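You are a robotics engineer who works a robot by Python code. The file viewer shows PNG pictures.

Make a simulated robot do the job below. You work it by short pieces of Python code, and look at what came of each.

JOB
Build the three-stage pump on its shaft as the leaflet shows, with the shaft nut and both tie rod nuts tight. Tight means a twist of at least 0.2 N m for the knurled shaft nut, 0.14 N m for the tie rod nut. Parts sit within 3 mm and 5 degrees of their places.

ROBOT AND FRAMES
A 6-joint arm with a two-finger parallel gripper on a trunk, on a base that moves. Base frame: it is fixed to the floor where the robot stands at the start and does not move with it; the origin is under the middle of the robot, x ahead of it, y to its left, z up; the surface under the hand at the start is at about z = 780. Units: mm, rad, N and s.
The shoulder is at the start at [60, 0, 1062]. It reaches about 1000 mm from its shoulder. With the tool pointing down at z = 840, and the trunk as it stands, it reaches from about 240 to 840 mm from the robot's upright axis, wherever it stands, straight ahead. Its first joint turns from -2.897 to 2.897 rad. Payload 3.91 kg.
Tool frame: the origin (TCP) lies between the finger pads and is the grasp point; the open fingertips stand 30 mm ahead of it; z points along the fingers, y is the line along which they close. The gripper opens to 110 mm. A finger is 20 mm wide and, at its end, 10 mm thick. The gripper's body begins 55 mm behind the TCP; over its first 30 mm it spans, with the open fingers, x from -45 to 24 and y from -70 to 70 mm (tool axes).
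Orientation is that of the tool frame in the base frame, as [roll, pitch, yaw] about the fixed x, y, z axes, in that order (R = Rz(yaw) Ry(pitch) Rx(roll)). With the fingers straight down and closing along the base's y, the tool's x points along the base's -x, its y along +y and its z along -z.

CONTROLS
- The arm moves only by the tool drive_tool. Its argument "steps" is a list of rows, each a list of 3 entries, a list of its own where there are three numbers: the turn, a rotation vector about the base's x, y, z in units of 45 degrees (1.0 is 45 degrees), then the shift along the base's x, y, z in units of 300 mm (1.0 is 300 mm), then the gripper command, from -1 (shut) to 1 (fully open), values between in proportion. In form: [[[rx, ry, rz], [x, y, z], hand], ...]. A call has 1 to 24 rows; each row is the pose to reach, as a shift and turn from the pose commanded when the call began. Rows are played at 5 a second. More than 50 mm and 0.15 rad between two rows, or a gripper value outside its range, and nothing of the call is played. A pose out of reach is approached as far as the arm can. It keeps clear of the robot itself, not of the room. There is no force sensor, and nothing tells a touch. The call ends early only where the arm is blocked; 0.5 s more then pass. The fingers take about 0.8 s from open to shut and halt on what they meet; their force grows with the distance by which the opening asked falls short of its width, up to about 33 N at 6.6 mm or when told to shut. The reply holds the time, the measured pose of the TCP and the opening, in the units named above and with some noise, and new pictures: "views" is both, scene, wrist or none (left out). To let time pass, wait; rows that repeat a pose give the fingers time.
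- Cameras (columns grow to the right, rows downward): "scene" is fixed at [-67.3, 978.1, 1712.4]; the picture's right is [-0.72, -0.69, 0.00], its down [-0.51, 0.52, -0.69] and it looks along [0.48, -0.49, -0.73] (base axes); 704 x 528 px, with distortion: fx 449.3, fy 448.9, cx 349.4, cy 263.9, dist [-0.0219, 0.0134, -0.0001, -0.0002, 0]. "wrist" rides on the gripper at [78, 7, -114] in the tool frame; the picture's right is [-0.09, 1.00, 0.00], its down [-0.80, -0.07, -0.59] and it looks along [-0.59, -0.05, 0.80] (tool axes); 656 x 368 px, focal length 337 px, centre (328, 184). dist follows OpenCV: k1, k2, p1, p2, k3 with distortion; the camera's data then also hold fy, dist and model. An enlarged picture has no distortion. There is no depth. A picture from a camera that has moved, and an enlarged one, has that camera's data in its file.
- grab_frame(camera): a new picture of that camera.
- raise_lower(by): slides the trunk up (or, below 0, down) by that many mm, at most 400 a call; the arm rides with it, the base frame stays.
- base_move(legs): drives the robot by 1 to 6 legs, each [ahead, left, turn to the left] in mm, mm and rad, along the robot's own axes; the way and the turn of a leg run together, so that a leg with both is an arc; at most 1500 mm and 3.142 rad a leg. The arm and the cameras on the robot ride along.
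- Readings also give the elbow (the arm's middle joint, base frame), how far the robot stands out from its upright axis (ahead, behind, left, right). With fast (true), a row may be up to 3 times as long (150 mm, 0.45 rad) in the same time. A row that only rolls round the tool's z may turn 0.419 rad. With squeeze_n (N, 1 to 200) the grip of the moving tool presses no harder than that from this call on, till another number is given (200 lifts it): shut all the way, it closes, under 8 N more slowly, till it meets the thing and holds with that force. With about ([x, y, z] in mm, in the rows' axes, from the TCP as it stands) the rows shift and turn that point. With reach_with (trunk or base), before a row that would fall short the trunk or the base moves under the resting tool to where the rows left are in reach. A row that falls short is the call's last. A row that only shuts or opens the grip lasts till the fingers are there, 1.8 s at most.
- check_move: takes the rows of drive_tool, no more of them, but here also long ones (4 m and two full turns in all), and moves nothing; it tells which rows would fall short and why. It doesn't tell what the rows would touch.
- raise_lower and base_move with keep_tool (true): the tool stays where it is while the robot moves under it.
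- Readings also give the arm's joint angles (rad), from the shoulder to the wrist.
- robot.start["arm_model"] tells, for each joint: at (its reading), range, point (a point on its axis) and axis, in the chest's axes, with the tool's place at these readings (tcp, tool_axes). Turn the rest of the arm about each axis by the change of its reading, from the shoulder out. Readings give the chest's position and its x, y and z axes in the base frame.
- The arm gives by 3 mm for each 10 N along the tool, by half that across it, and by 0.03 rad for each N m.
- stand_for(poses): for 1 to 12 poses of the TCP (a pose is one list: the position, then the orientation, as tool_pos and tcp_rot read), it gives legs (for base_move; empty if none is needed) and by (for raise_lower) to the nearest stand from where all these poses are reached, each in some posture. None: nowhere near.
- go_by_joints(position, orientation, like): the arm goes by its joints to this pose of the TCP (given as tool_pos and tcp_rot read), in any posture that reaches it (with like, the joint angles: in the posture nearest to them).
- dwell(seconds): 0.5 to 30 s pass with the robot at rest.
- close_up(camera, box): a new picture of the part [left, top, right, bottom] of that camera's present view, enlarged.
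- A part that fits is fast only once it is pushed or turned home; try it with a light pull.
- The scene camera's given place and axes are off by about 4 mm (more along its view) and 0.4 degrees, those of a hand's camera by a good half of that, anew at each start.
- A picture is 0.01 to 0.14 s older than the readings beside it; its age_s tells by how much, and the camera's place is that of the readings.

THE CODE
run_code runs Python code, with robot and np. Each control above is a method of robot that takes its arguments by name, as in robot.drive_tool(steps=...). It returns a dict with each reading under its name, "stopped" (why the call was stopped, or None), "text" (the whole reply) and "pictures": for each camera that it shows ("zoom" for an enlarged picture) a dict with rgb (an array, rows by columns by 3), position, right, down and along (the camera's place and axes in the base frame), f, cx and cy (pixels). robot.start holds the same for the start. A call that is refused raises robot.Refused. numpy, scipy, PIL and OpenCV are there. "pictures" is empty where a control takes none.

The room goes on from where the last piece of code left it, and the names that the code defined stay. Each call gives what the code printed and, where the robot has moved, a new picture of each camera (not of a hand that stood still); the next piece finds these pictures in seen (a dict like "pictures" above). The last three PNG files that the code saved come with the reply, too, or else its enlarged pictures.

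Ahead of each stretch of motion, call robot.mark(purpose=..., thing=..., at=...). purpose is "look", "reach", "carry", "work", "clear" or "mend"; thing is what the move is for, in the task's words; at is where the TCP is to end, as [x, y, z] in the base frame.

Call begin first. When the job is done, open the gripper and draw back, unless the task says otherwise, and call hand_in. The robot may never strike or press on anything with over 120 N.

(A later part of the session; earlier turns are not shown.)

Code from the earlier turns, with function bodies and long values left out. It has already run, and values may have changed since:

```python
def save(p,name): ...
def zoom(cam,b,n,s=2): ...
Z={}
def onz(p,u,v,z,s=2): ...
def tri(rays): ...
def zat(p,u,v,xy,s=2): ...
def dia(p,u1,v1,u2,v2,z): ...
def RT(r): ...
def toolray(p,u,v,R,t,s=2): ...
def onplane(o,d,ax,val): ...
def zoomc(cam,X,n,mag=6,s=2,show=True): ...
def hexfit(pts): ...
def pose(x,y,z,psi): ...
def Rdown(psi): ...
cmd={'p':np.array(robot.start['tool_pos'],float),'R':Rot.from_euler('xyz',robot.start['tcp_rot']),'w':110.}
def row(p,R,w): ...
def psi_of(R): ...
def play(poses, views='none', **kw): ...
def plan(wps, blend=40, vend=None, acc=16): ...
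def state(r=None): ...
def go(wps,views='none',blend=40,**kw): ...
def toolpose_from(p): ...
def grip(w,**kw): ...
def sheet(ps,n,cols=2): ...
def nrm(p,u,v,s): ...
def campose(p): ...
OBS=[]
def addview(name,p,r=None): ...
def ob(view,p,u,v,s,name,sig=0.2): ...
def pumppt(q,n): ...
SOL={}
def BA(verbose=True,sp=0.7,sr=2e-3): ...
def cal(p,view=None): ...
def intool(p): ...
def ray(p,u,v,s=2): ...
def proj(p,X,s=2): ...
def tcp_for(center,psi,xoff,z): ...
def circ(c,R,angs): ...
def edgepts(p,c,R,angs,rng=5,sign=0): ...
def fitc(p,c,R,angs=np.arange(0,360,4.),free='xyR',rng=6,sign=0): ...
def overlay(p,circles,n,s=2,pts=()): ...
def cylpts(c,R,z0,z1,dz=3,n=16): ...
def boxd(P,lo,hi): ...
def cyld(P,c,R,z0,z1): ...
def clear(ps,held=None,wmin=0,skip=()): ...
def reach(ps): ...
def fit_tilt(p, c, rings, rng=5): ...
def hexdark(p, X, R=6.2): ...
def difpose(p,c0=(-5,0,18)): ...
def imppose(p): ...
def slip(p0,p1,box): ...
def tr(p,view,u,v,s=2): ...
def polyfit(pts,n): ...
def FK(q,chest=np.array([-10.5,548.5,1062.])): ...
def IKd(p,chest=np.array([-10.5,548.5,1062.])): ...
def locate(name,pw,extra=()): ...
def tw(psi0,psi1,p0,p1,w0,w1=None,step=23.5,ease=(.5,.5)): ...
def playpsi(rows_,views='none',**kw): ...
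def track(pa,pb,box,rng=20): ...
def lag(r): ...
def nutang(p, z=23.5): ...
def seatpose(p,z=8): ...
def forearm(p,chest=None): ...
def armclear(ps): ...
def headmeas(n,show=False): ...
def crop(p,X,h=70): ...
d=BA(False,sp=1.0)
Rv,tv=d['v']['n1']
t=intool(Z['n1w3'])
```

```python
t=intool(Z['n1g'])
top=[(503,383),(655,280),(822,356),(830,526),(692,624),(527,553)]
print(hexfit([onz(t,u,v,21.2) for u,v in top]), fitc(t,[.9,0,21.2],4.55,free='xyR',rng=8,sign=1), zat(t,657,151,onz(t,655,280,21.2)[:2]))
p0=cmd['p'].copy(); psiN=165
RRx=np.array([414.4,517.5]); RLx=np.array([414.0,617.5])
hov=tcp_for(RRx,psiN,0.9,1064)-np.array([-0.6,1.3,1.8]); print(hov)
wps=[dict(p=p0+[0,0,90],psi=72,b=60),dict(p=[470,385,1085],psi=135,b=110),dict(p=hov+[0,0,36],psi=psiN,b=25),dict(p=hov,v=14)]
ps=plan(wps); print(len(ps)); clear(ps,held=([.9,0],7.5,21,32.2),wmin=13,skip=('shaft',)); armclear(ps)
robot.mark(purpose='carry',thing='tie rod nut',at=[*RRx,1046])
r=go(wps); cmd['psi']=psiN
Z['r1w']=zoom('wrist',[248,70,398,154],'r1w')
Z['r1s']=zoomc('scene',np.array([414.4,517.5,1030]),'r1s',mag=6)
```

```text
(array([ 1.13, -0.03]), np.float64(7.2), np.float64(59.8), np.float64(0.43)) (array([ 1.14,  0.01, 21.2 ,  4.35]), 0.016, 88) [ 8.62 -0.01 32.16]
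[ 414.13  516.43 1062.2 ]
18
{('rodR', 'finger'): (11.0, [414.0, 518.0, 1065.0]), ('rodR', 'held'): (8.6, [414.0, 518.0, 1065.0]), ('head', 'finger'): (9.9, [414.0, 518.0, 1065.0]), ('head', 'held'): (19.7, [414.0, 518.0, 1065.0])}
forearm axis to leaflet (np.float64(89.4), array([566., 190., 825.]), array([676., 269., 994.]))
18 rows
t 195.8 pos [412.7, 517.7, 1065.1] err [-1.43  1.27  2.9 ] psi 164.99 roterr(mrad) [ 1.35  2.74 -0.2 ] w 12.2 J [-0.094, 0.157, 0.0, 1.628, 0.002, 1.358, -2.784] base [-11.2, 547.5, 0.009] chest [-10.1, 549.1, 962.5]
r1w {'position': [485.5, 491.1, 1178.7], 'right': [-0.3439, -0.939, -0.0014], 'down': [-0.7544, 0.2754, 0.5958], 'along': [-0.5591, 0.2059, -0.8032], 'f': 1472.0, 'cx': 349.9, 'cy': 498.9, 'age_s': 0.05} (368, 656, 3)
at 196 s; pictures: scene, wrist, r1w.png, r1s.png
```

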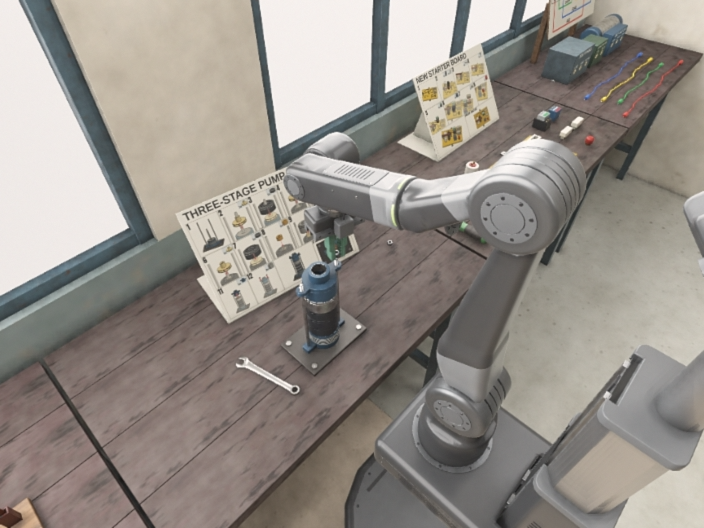

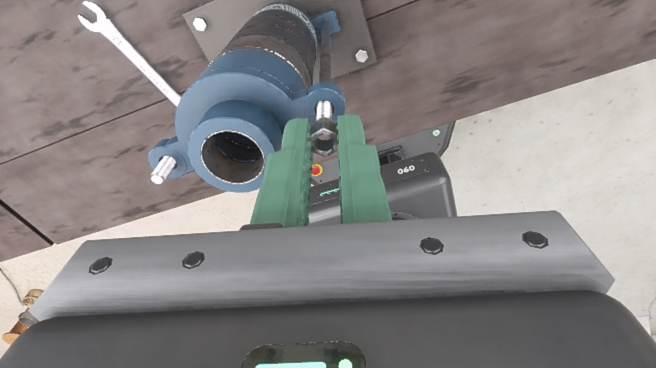

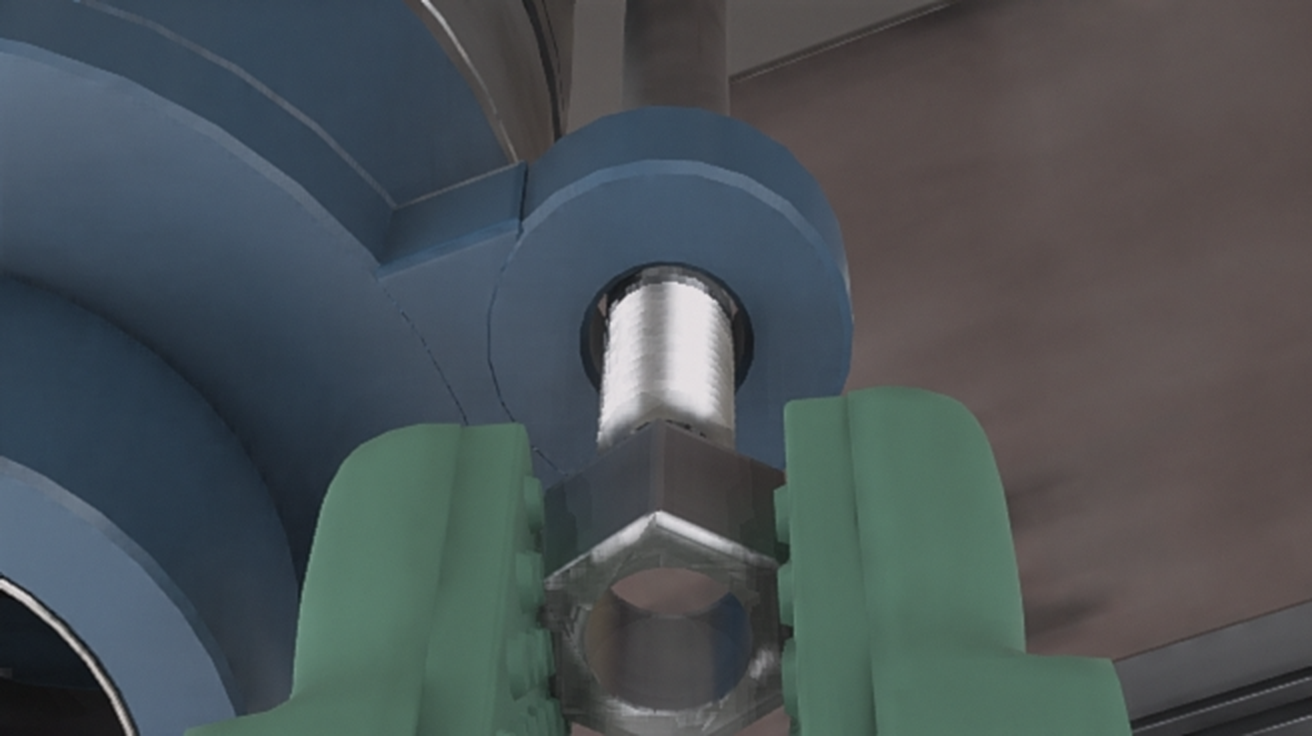

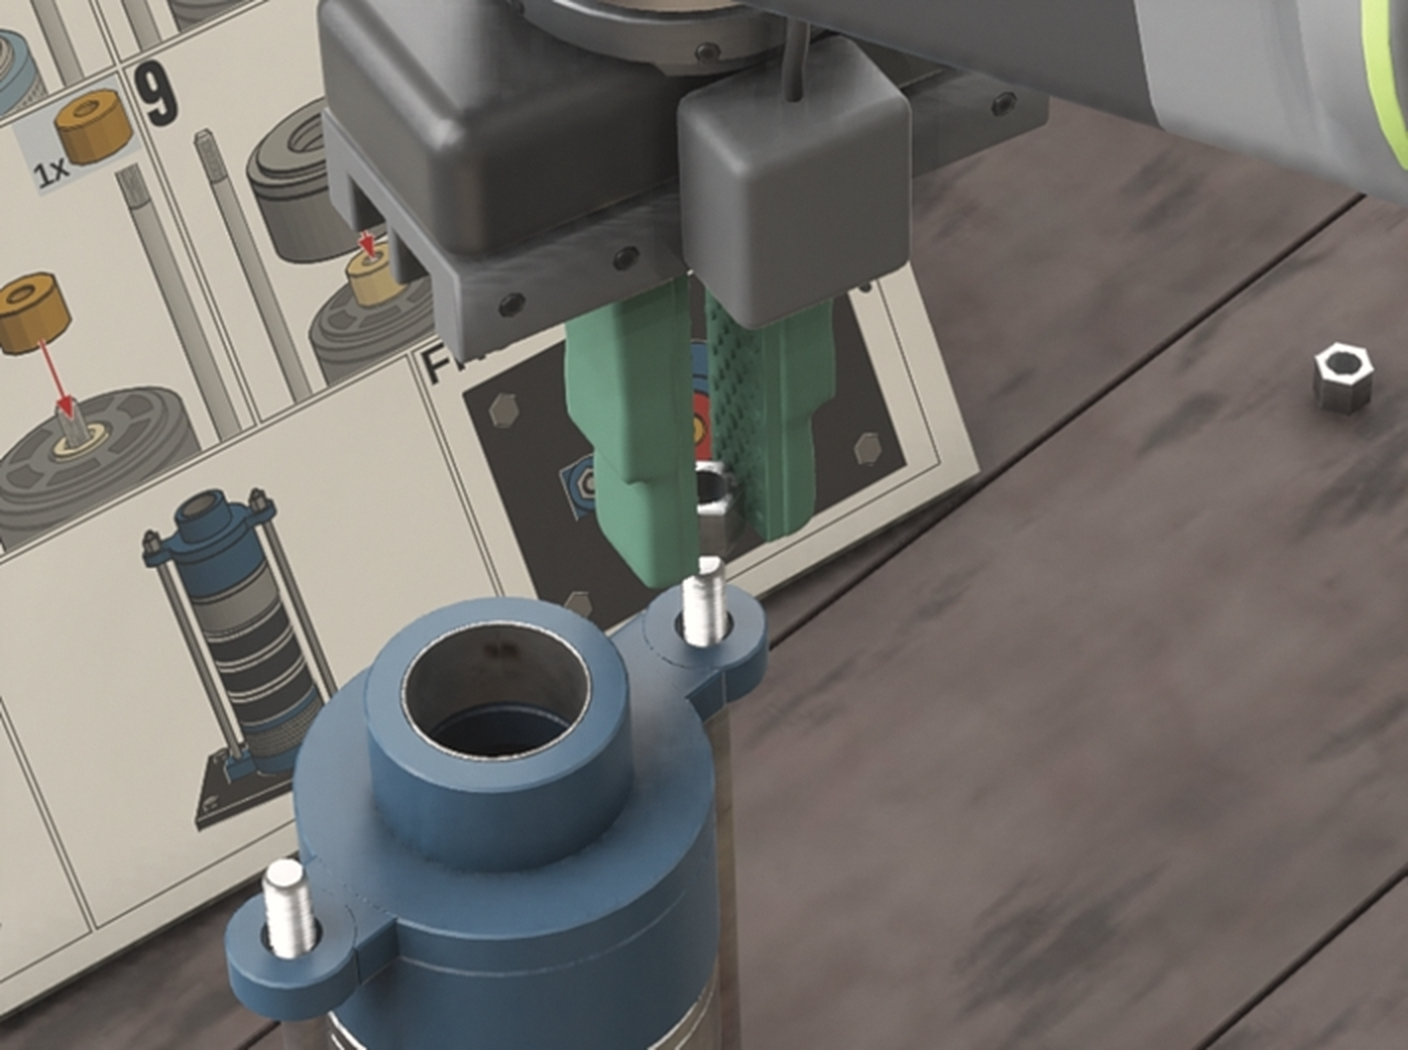

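```python
def ears(n,show=False):
    f=robot.grab_frame(camera='wrist')['pictures']['wrist']; R,t=toolpose_from(f); out=[]
    for k,c in (('R',RRx),('L',RLx)):
        X=np.array([*c,1007.6]); q=zoomc('wrist',X,n+k,mag=6,show=False); Z[n+k]=q; T=R.inv().apply(X-t)
        x=fitc(intool(q),T,5.37,free='xy',rng=22,sign=1)[0]; y=fitc(intool(q),x[:3],5.37,free='xy',rng=5,sign=1); out.append(y[0][:3]); print(k,y)
        if show: overlay(intool(q),[y[0]],n+k)
    o=SOL['wc'][1]; s=100/np.linalg.norm(out[0]-out[1]); return [o+(x-o)*s for x in out]
eR,eL=ears('r1',True); print(eR,eL)
addview('r1',Z['r1w']); ob('r1',Z['r1s'],626,258,2,'T_s1',.3)
print(SOL['p']['T_s1'],SOL['p']['T_s2'])
R,t=toolpose_from(Z['r1w']); print(proj(cal(Z['r1s']),[R.apply(SOL['p'][k])+t for k in ('T_s1','T_s2')])); OBS.pop()
```

```text
R (array([ 1.75, -0.41, 57.09,  5.37]), 0.014, 69)
L (array([-24.63, -97.25,  57.33,   5.37]), 0.028, 71)
[ 2.02 -0.38 56.47] [-24.26 -96.86  56.71]
[-23.07  25.15 -64.2 ] [-23.12  46.06 -64.44]
[[ 894.25  153.15]
 [1003.47  108.02]]
at 196 s; pictures: r1R.png, r1L.png
```

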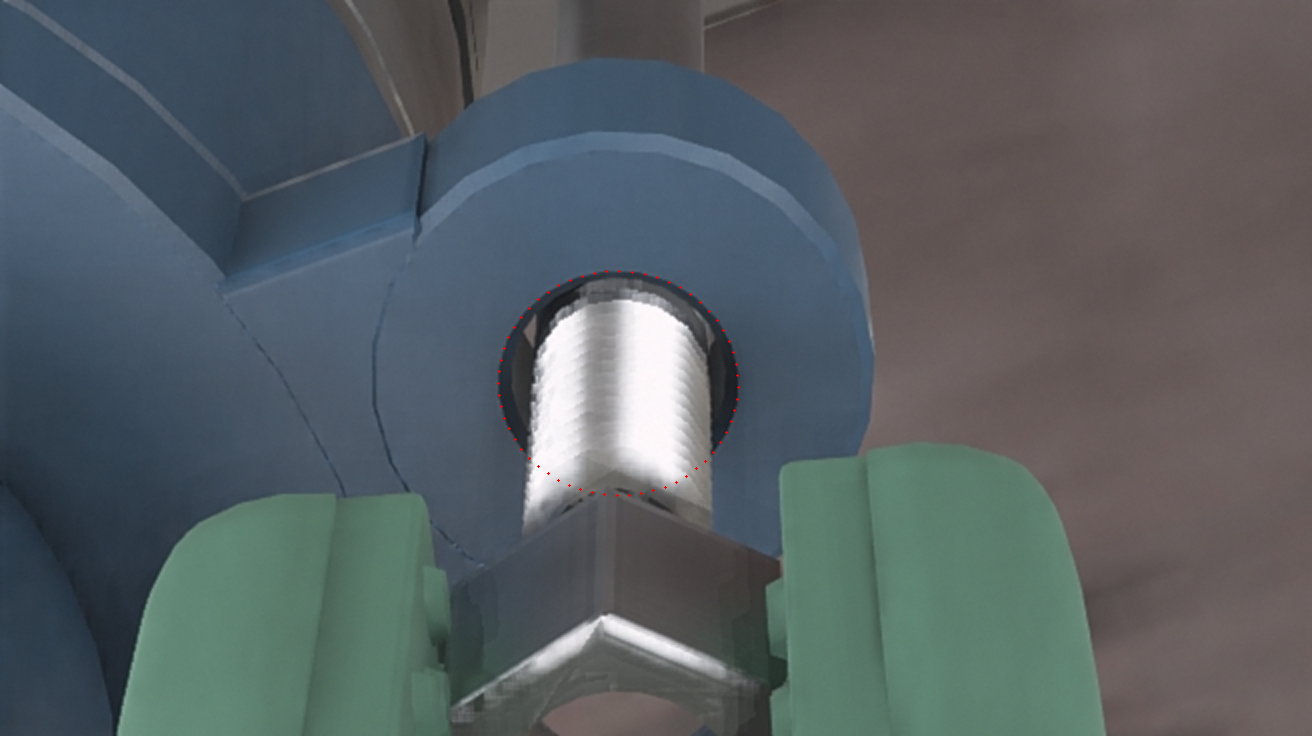

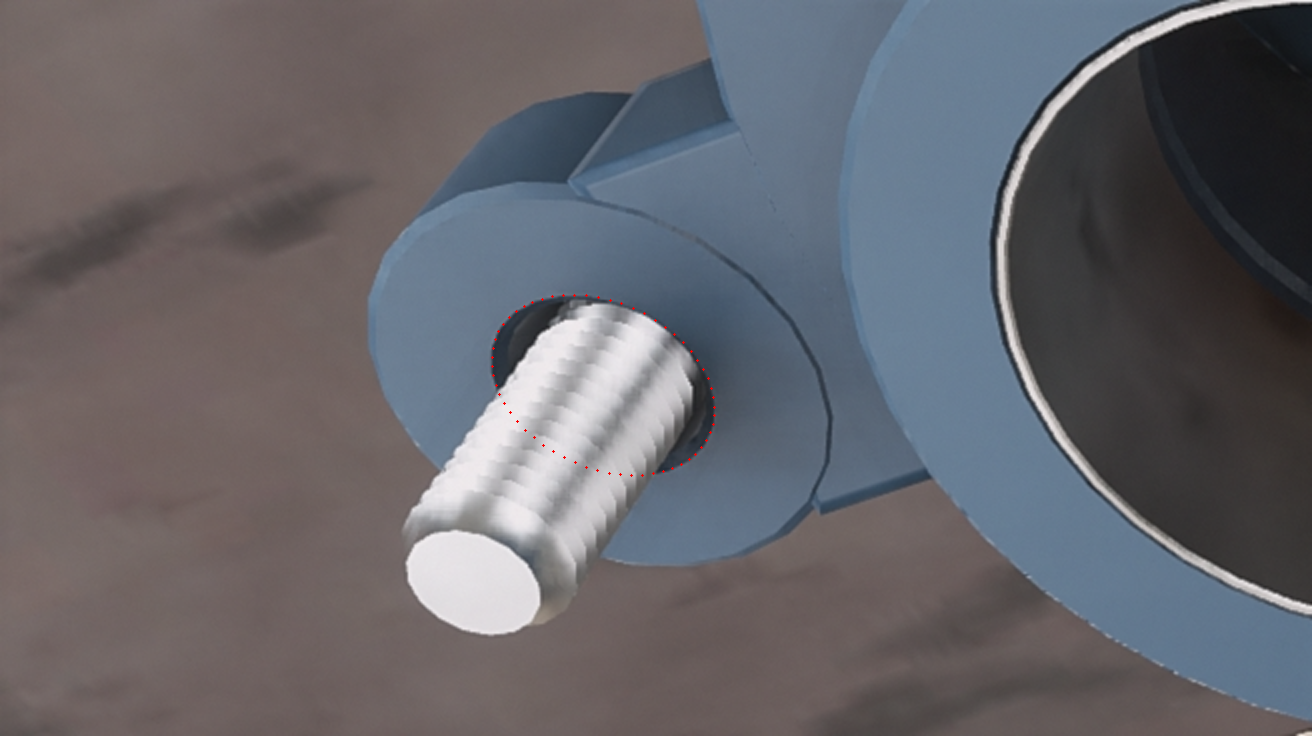

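```python
p0=cmd['p'].copy()
r=go([dict(p=p0+[0.7,0,-4],v=5,b=2),dict(p=p0+[0.7,0,-12],v=4)])
eR,eL=ears('r2',True); print(eR,eL)
Z['r2w']=zoom('wrist',[268,105,378,167],'r2w')
```

```text
3 rows
t 196.9 pos [412.4, 518.8, 1051.0] err [-2.43  2.37  0.8 ] psi 164.99 roterr(mrad) [ 1.35  2.74 -0.2 ] w 12.2 J [-0.096, 0.171, 0.0, 1.653, 0.002, 1.319, -2.782] base [-11.2, 547.5, 0.009] chest [-10.1, 549.1, 962.5]
R (array([ 0.64,  1.15, 43.82,  5.37]), 0.08, 42)
L (array([-25.81, -96.58,  43.99,   5.37]), 0.02, 64)
[ 1.58  1.24 41.89] [-24.55 -95.29  42.06]
r2w {'position': [486.7, 490.6, 1165.2], 'right': [-0.342, -0.9397, 0.0004], 'down': [-0.753, 0.2743, 0.5982], 'along': [-0.5622, 0.2042, -0.8014], 'f': 1997.8, 'cx': 357.7, 'cy': 468.9, 'age_s': 0.054} (368, 656, 3)
at 197 s; pictures: scene, wrist, r2R.png, r2L.png, r2w.png
```

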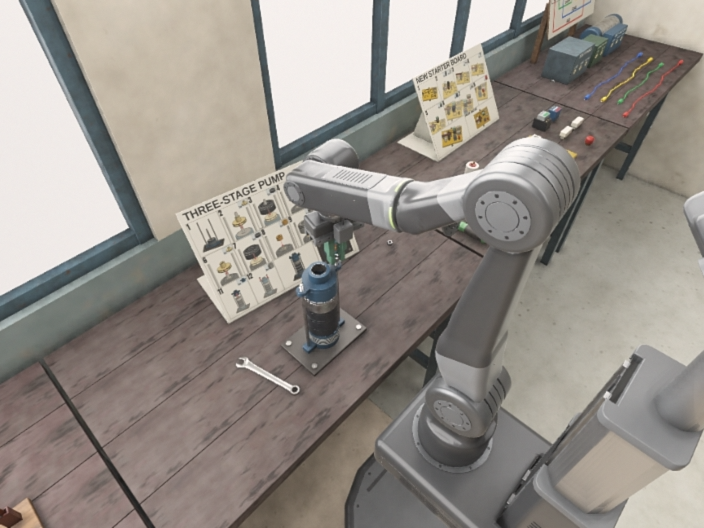

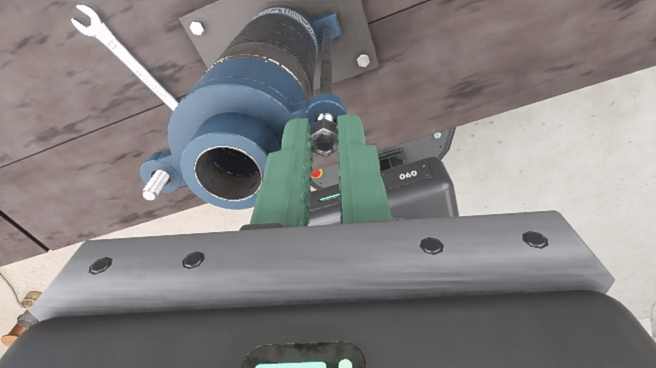

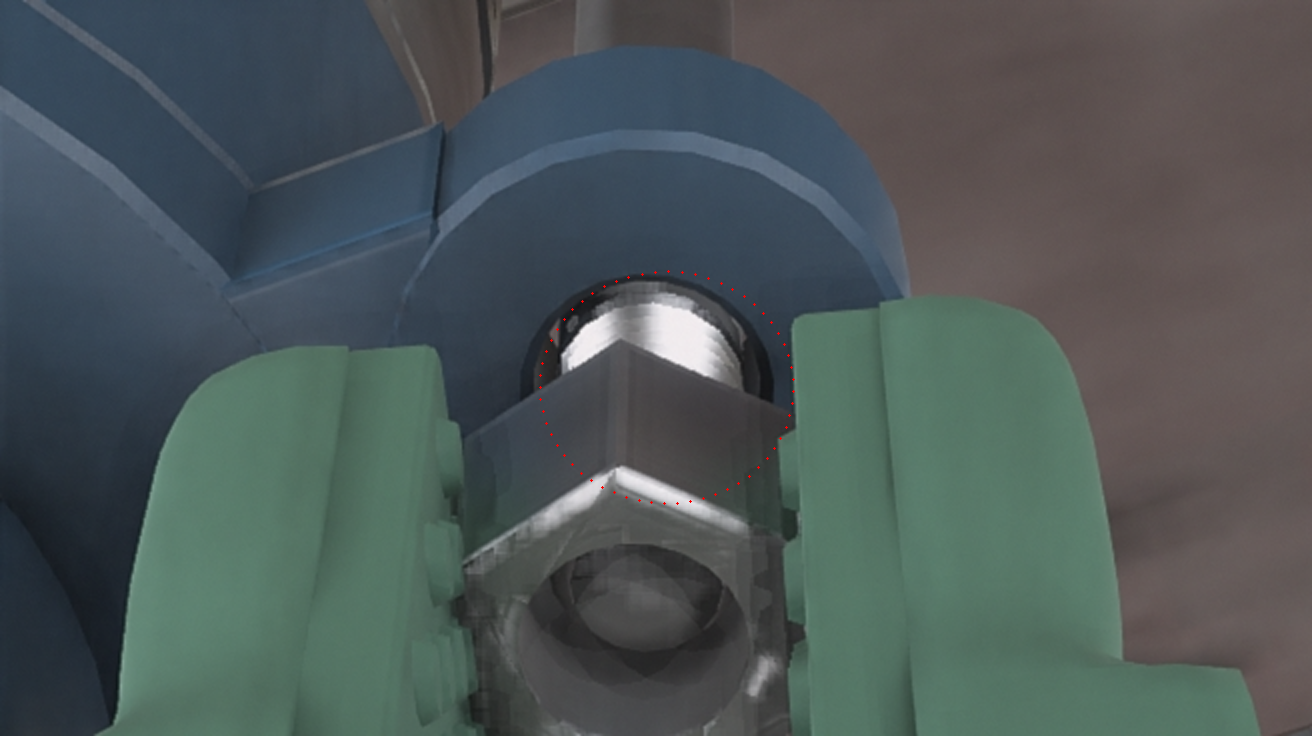

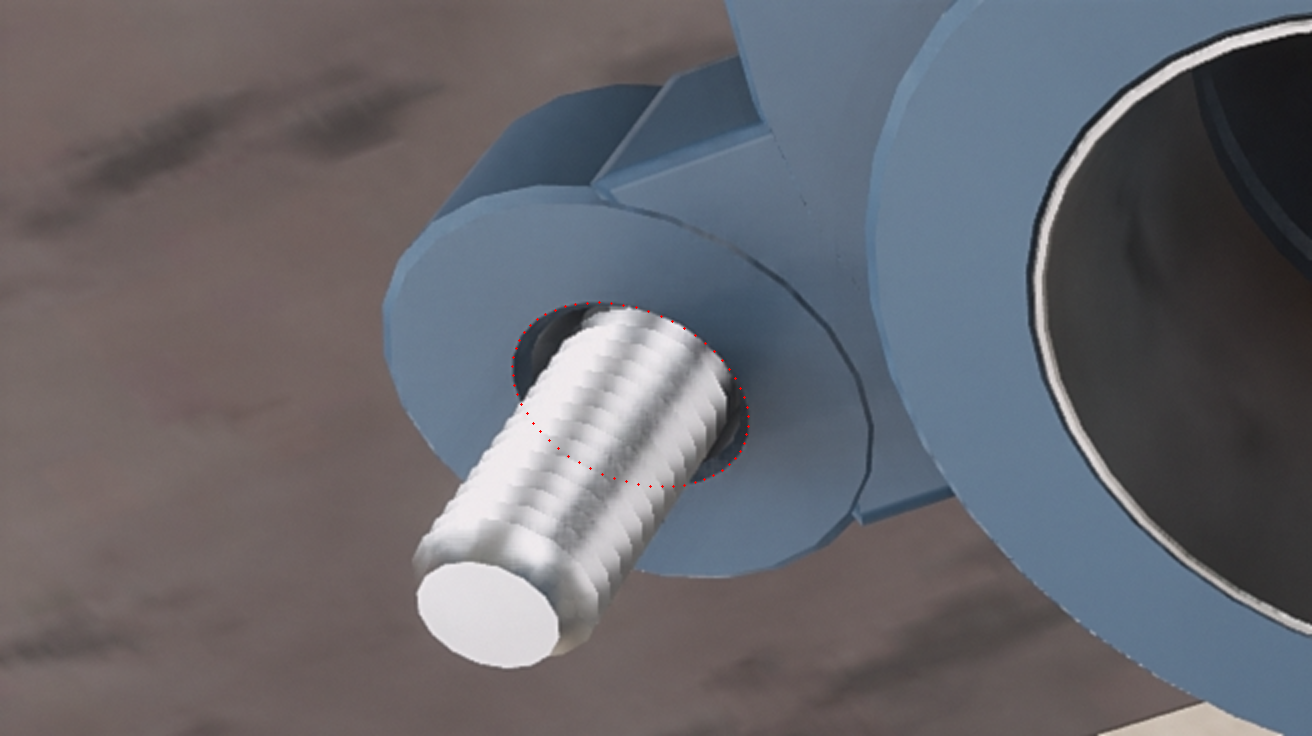

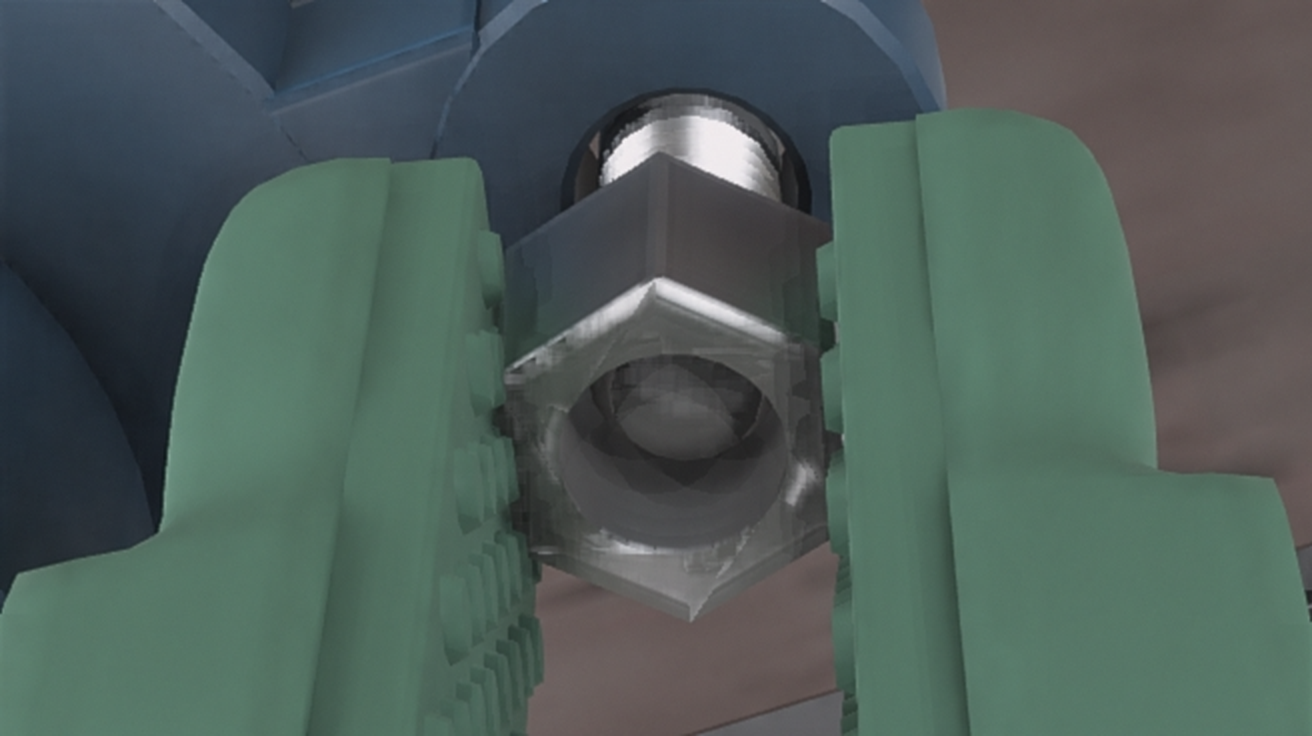

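```python
def ears(n,show=False,own='R'):
    f=robot.grab_frame(camera='wrist')['pictures']['wrist']; R,t=toolpose_from(f); out={}
    for k,c in (('R',RRx),('L',RLx)):
        X=np.array([*c,1007.6]); q=zoomc('wrist',X,n+k,mag=6,show=False); Z[n+k]=q; T=R.inv().apply(X-t)
        an=np.arange(-60,61,2.) if k==own else np.arange(0,360,4.)
        x=fitc(intool(q),T,5.37,angs=an,free='xy',rng=20,sign=1)[0]; y=fitc(intool(q),x[:3],5.37,angs=an,free='xy',rng=5,sign=1); out[k]=y[0][:3]; print(k,y)
        if show: overlay(intool(q),[y[0]],n+k)
    o=SOL['wc'][1]; s=100/np.linalg.norm(out['R']-out['L']); return [o+(out[k]-o)*s for k in 'RL']
t=intool(Z['r2R']); a=fitc(t,onz(t,647,392,43.82),5.37,angs=np.arange(-60,61,2.),free='xy',rng=4,sign=1); print(a)
o=SOL['wc'][1]; s=100/np.linalg.norm(a[0][:3]-[-25.81,-96.58,43.99]); print(o+(a[0][:3]-o)*s)
p0=cmd['p'].copy()
r=go([dict(p=p0+[0,-0.4,-6.5],v=4)])
eR,eL=ears('r3',False); print(eR,eL)
Z['r3w']=zoom('wrist',[268,105,378,167],'r3w')
Z['r3s']=zoomc('scene',np.array([414.4,517.5,1030]),'r3s',mag=6)
```

```text
(array([ 0.6 ,  0.29, 43.82,  5.37]), 0.014, 61)
[ 0.91  0.32 43.19]
2 rows
t 197.6 pos [413.5, 517.8, 1045.7] err [-1.33  1.77  2.  ] psi 164.99 roterr(mrad) [ 1.61  3.71 -0.2 ] w 12.2 J [-0.094, 0.178, 0.0, 1.663, 0.002, 1.302, -2.786] base [-11.3, 547.5, 0.009] chest [-10.4, 549.1, 962.5]
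R (array([ 1.23,  1.21, 37.66,  5.37]), 0.072, 40)
L (array([-25.55, -97.08,  37.84,   5.37]), 0.023, 61)
[ 2.62  1.35 34.9 ] [-23.67 -95.14  35.08]
r3w {'position': [487.1, 491.4, 1159.0], 'right': [-0.3413, -0.94, 0.0005], 'down': [-0.7529, 0.2736, 0.5985], 'along': [-0.5628, 0.2039, -0.8011], 'f': 1997.8, 'cx': 357.7, 'cy': 468.9, 'age_s': 0.04} (368, 656, 3)
at 198 s; pictures: scene, wrist, r3w.png, r3s.png
```

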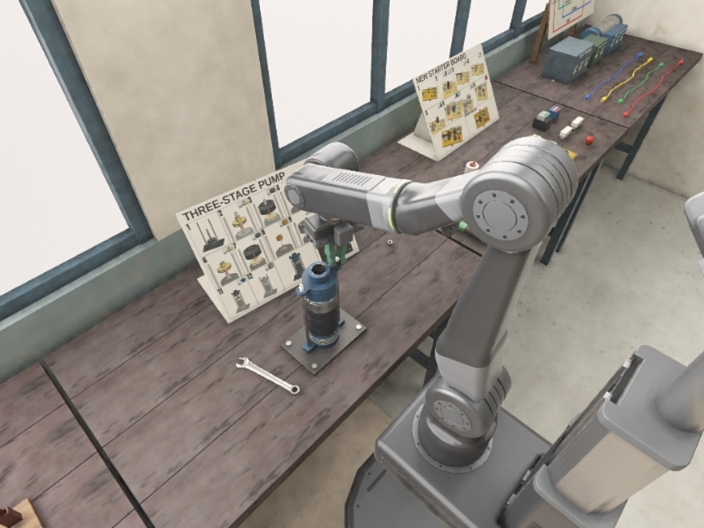

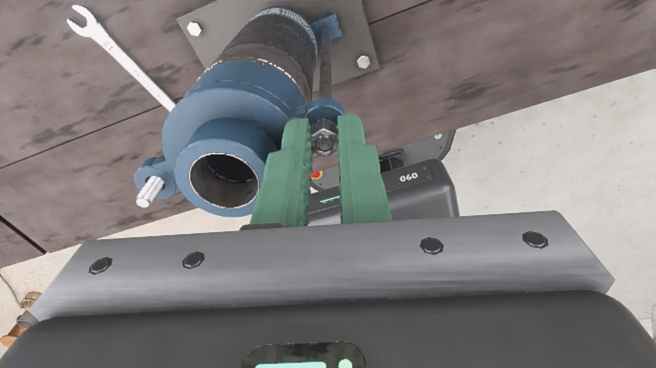

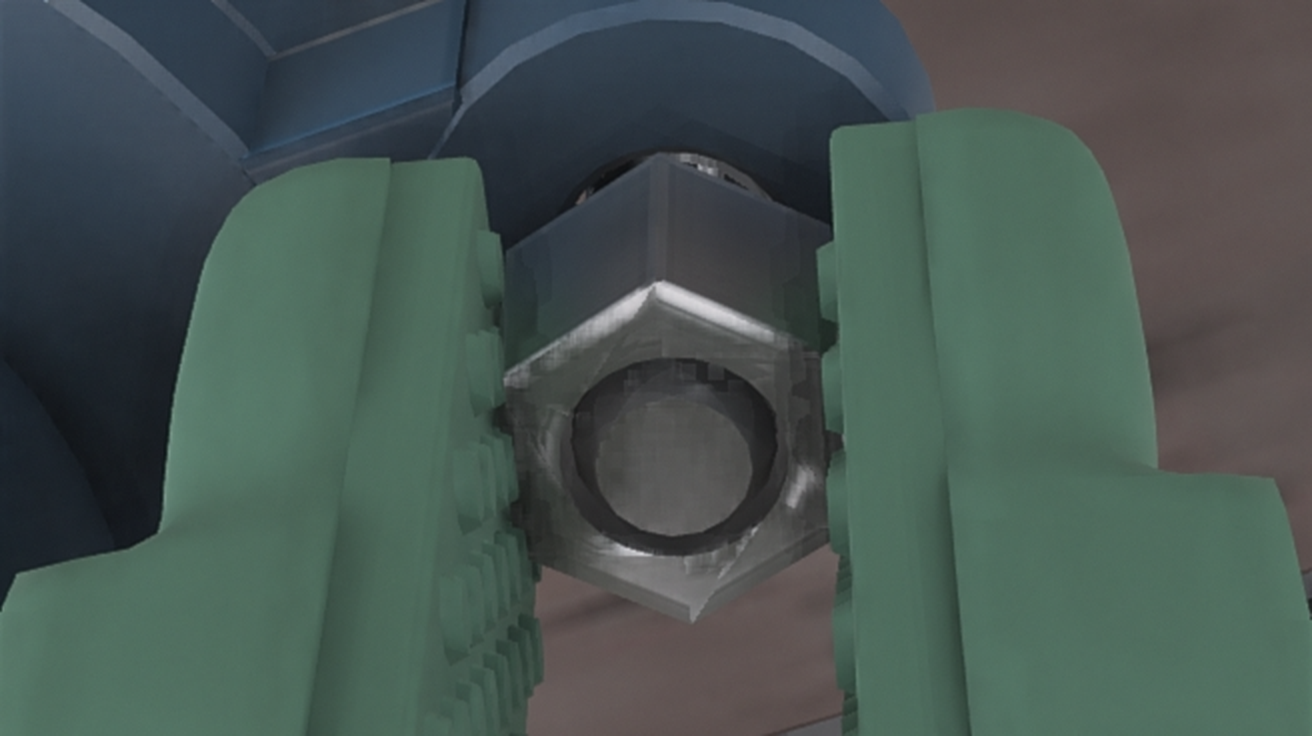

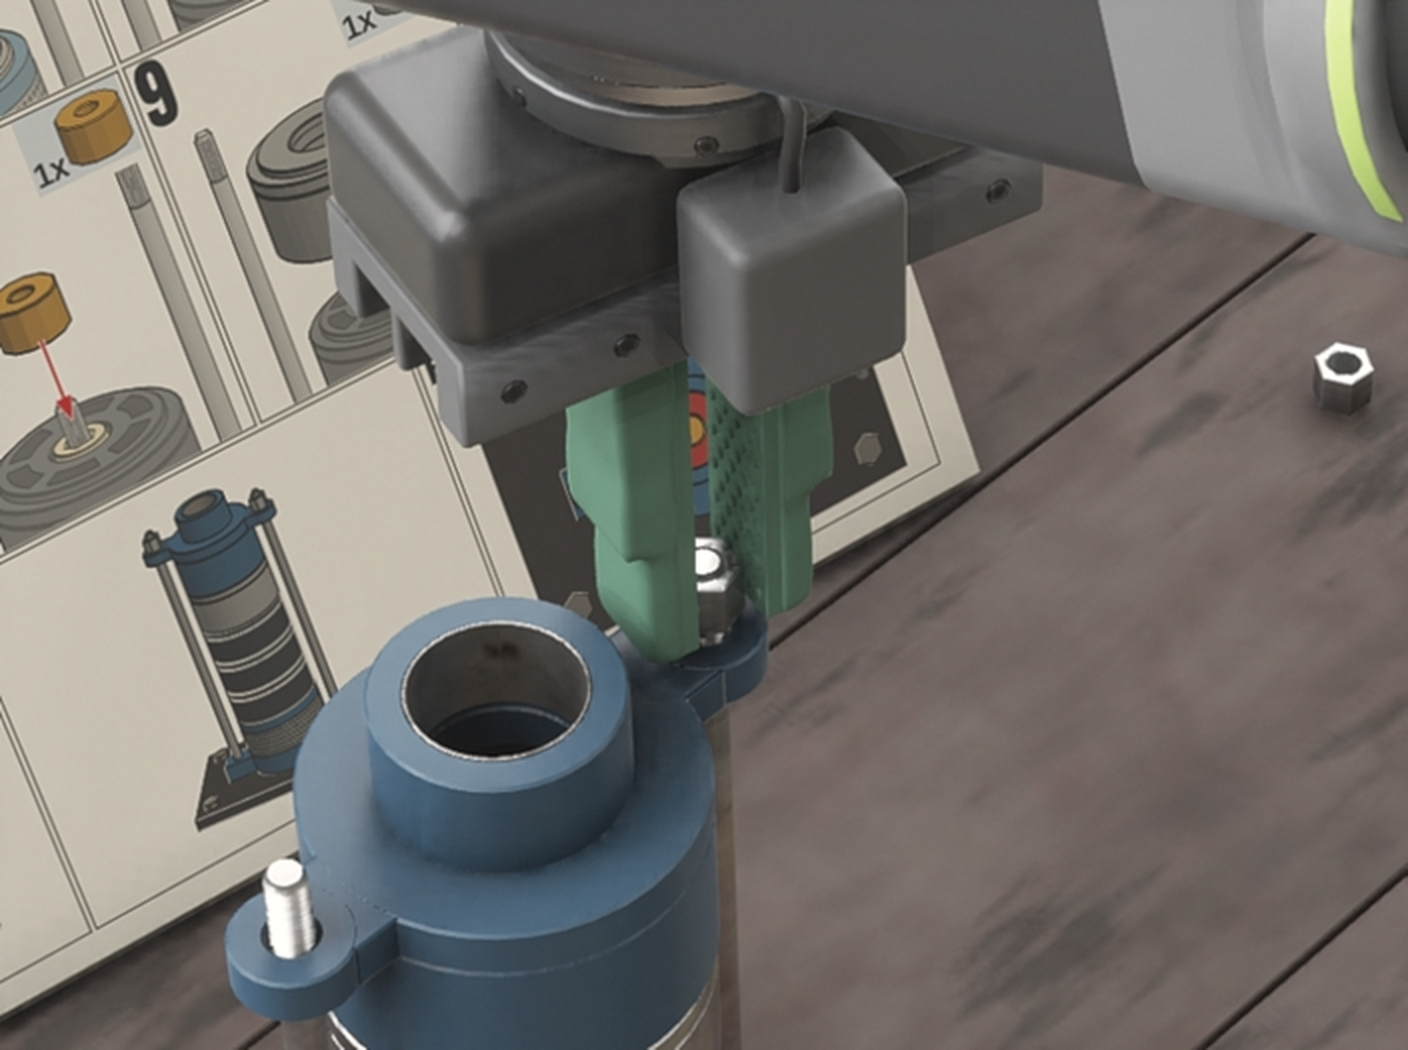

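```python
Cc=(cmd['p']+Rdown(165).apply([1.1,0,0])); print(Cc)
def stroke(C,psi0,psi1,z0,z1,xo,w0=0,w1=None,zfun=None,step=23.5):
    rows_=tw(psi0,psi1,[0,0,z0],[0,0,z1],w0,w1,step=step); out=[]
    for k,(p,ps_,w) in enumerate(rows_):
        z=p[2]+(zfun(k) if zfun else 0); out.append((tcp_for(C,ps_,xo,z),ps_,w))
    return out
z0=cmd['p'][2]
robot.mark(purpose='work',thing='tie rod nut',at=[*RRx,1044])
r=playpsi(stroke(Cc,165,-135,z0,z0-1.04,1.1,zfun=lambda k:-min(2.0,1.0*(k+1)))); state(r); print(lag(r))
Z['r4w']=zoom('wrist',[268,105,378,167],'r4w')
Z['r4s']=zoomc('scene',np.array([414.4,517.5,1030]),'r4s',mag=6)
```

```text
[ 415.89  515.75 1043.7 ]
t 200.8 pos [413.4, 516.8, 1043.3] err [-1.72  1.83  2.64] psi -135.25 roterr(mrad) [ 2.41 -1.84 -4.4 ] w 12.2 J [-0.091, 0.178, 0.0, 1.669, 0.002, 1.293, 2.454] base [-11.2, 547.5, 0.009] chest [-10.6, 549.3, 962.5]
-4.397549018392156
r4w {'position': [473.0, 566.3, 1158.4], 'right': [0.6379, -0.7701, 0.0008], 'down': [-0.6213, -0.5141, 0.5914], 'along': [-0.4549, -0.3778, -0.8065], 'f': 1997.8, 'cx': 357.7, 'cy': 468.9, 'age_s': 0.05} (368, 656, 3)
at 201 s; pictures: scene, wrist, r4w.png, r4s.png
```

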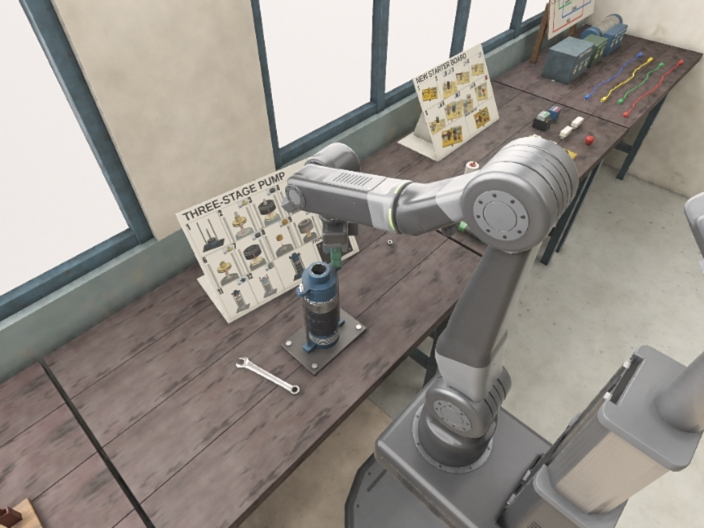

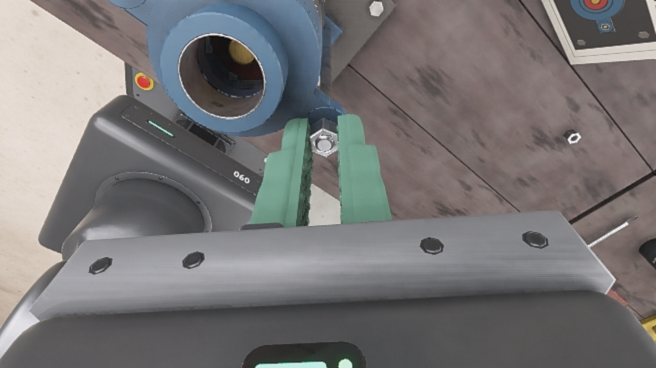

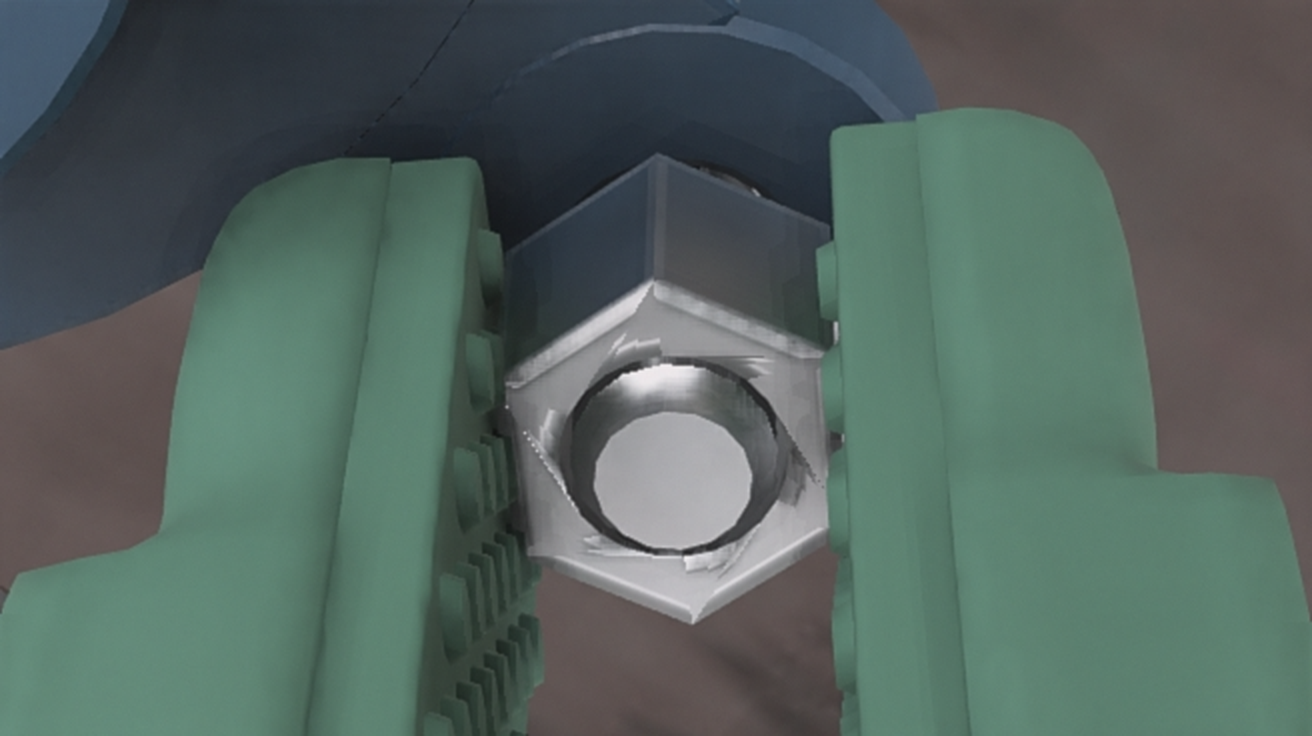

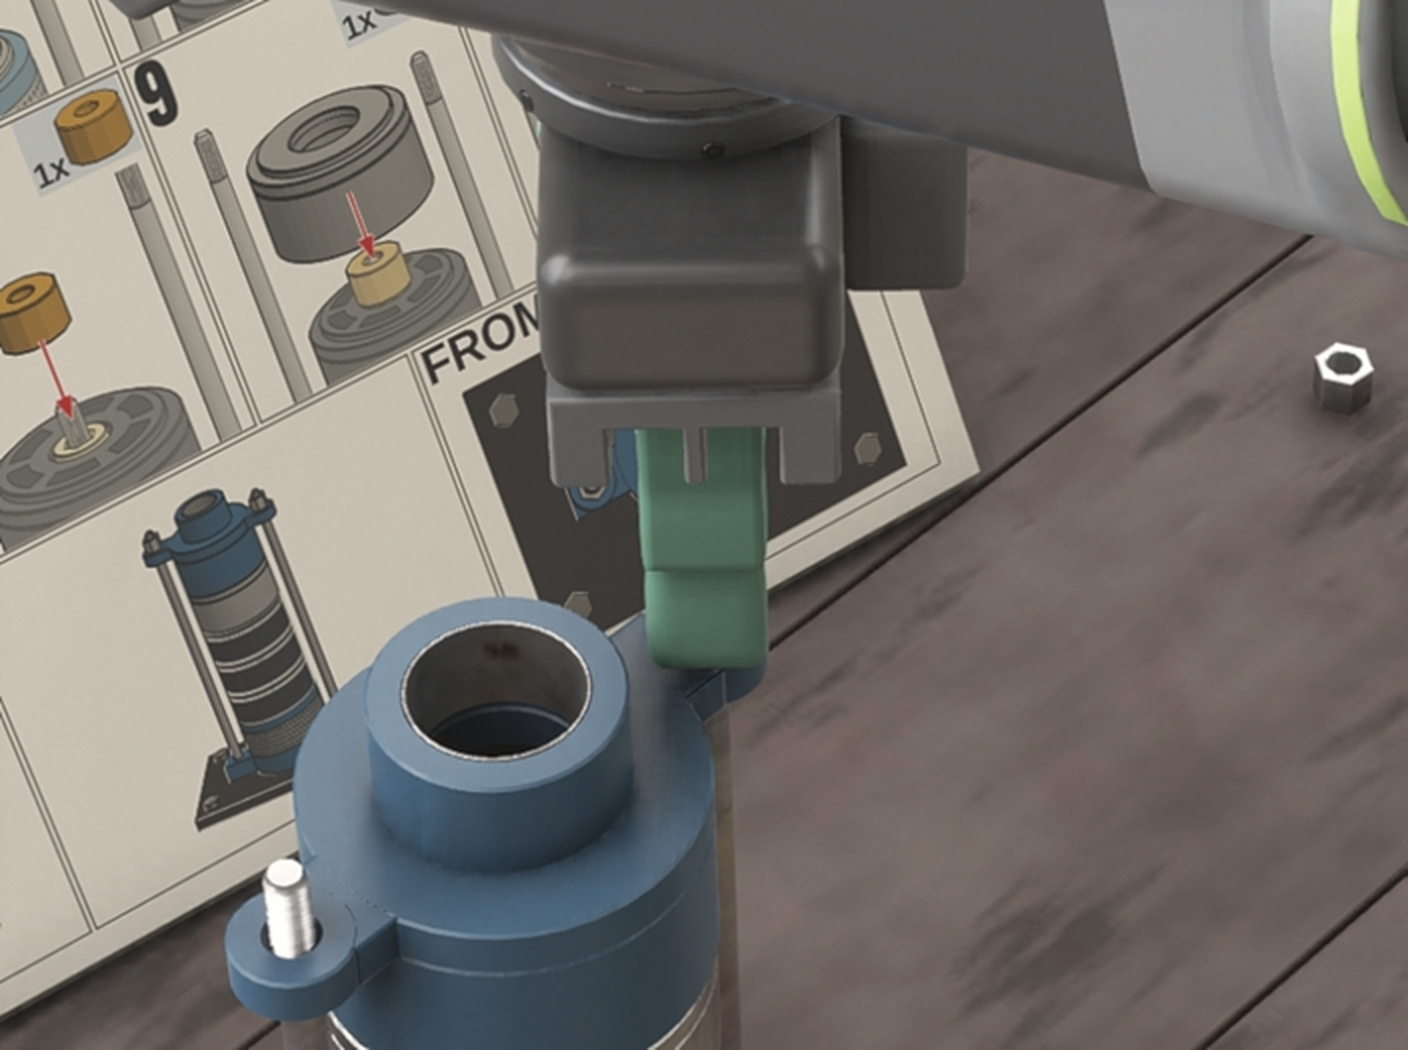

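```python
def rodtip(n,z=None):
    q=zoom('wrist',[268,105,378,167],n); Z[n]=q; return q
zc=1042.4
r=playpsi([(cmd['p'].copy(),-135,21)]+stroke(Cc,-135,165,zc,zc,0,21,21)); state(r); print(lag(r))
rodtip('r5w')
Z['r5s']=zoomc('scene',np.array([414.4,517.5,1030]),'r5s',mag=6)
```

```text
Traceback (most recent call last):
  File "code106", line 4, in <module>
    r=playpsi([(cmd['p'].copy(),-135,21)]+stroke(Cc,-135,165,zc,zc,0,21,21)); state(r); print(lag(r))
  File "code63", line 14, in playpsi
    r=robot.drive_tool(steps=st,views=views,**kw); last['r']=r
Refused: row 2 steps farther than a row can; nothing moved
at 201 s; pictures: scene, wrist
```

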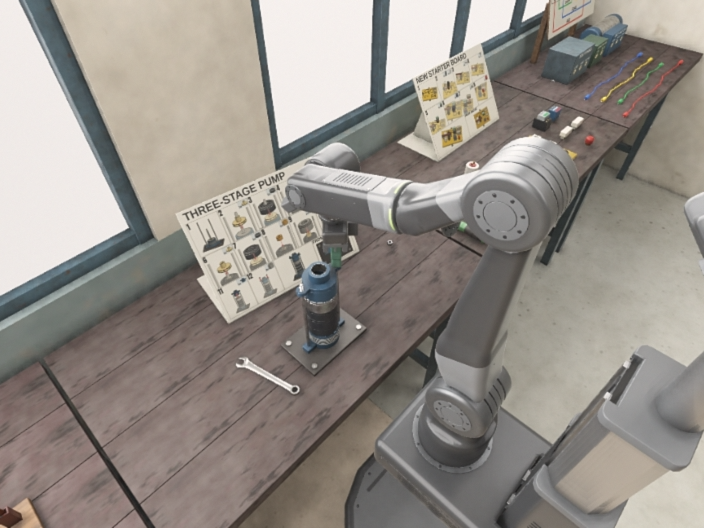

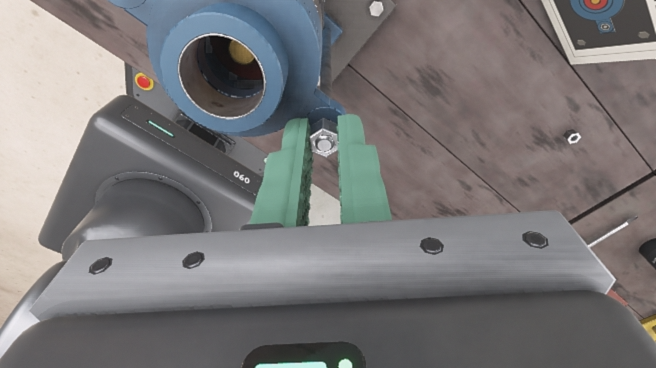

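```python
def windback(C,psi1,z,w=21):
    p0=cmd['p'].copy(); ps0=cmd['psi']; rows_=tw(ps0,psi1,p0,[C[0],C[1],z],w); n=len(rows_)
    out=[(p0,ps0,w)]
    for k,(p,ps_,ww) in enumerate(rows_):
        u=min(1,(k+1)/4); out.append((p0+(np.array([C[0],C[1],z])-p0)*u,ps_,w))
    return out
r=playpsi(windback(Cc,165,zc)); state(r); print(lag(r))
rodtip('r5w')
Z['r5s']=zoomc('scene',np.array([414.4,517.5,1030]),'r5s',mag=6)
```

```text
t 204.5 pos [416.0, 516.9, 1044.5] err [0.11 1.15 2.1 ] psi 165.27 roterr(mrad) [0.2  3.05 4.8 ] w 21.1 J [-0.093, 0.183, 0.0, 1.663, 0.0, 1.299, -2.793] base [-11.2, 547.5, 0.009] chest [-10.0, 549.1, 962.5]
4.80027303951311
r5w {'position': [490.1, 490.9, 1157.8], 'right': [-0.3373, -0.9414, 0.0003], 'down': [-0.7548, 0.2707, 0.5975], 'along': [-0.5625, 0.2013, -0.8019], 'f': 1997.8, 'cx': 357.7, 'cy': 468.9, 'age_s': 0.029} (368, 656, 3)
at 205 s; pictures: scene, wrist, r5w.png, r5s.png
```

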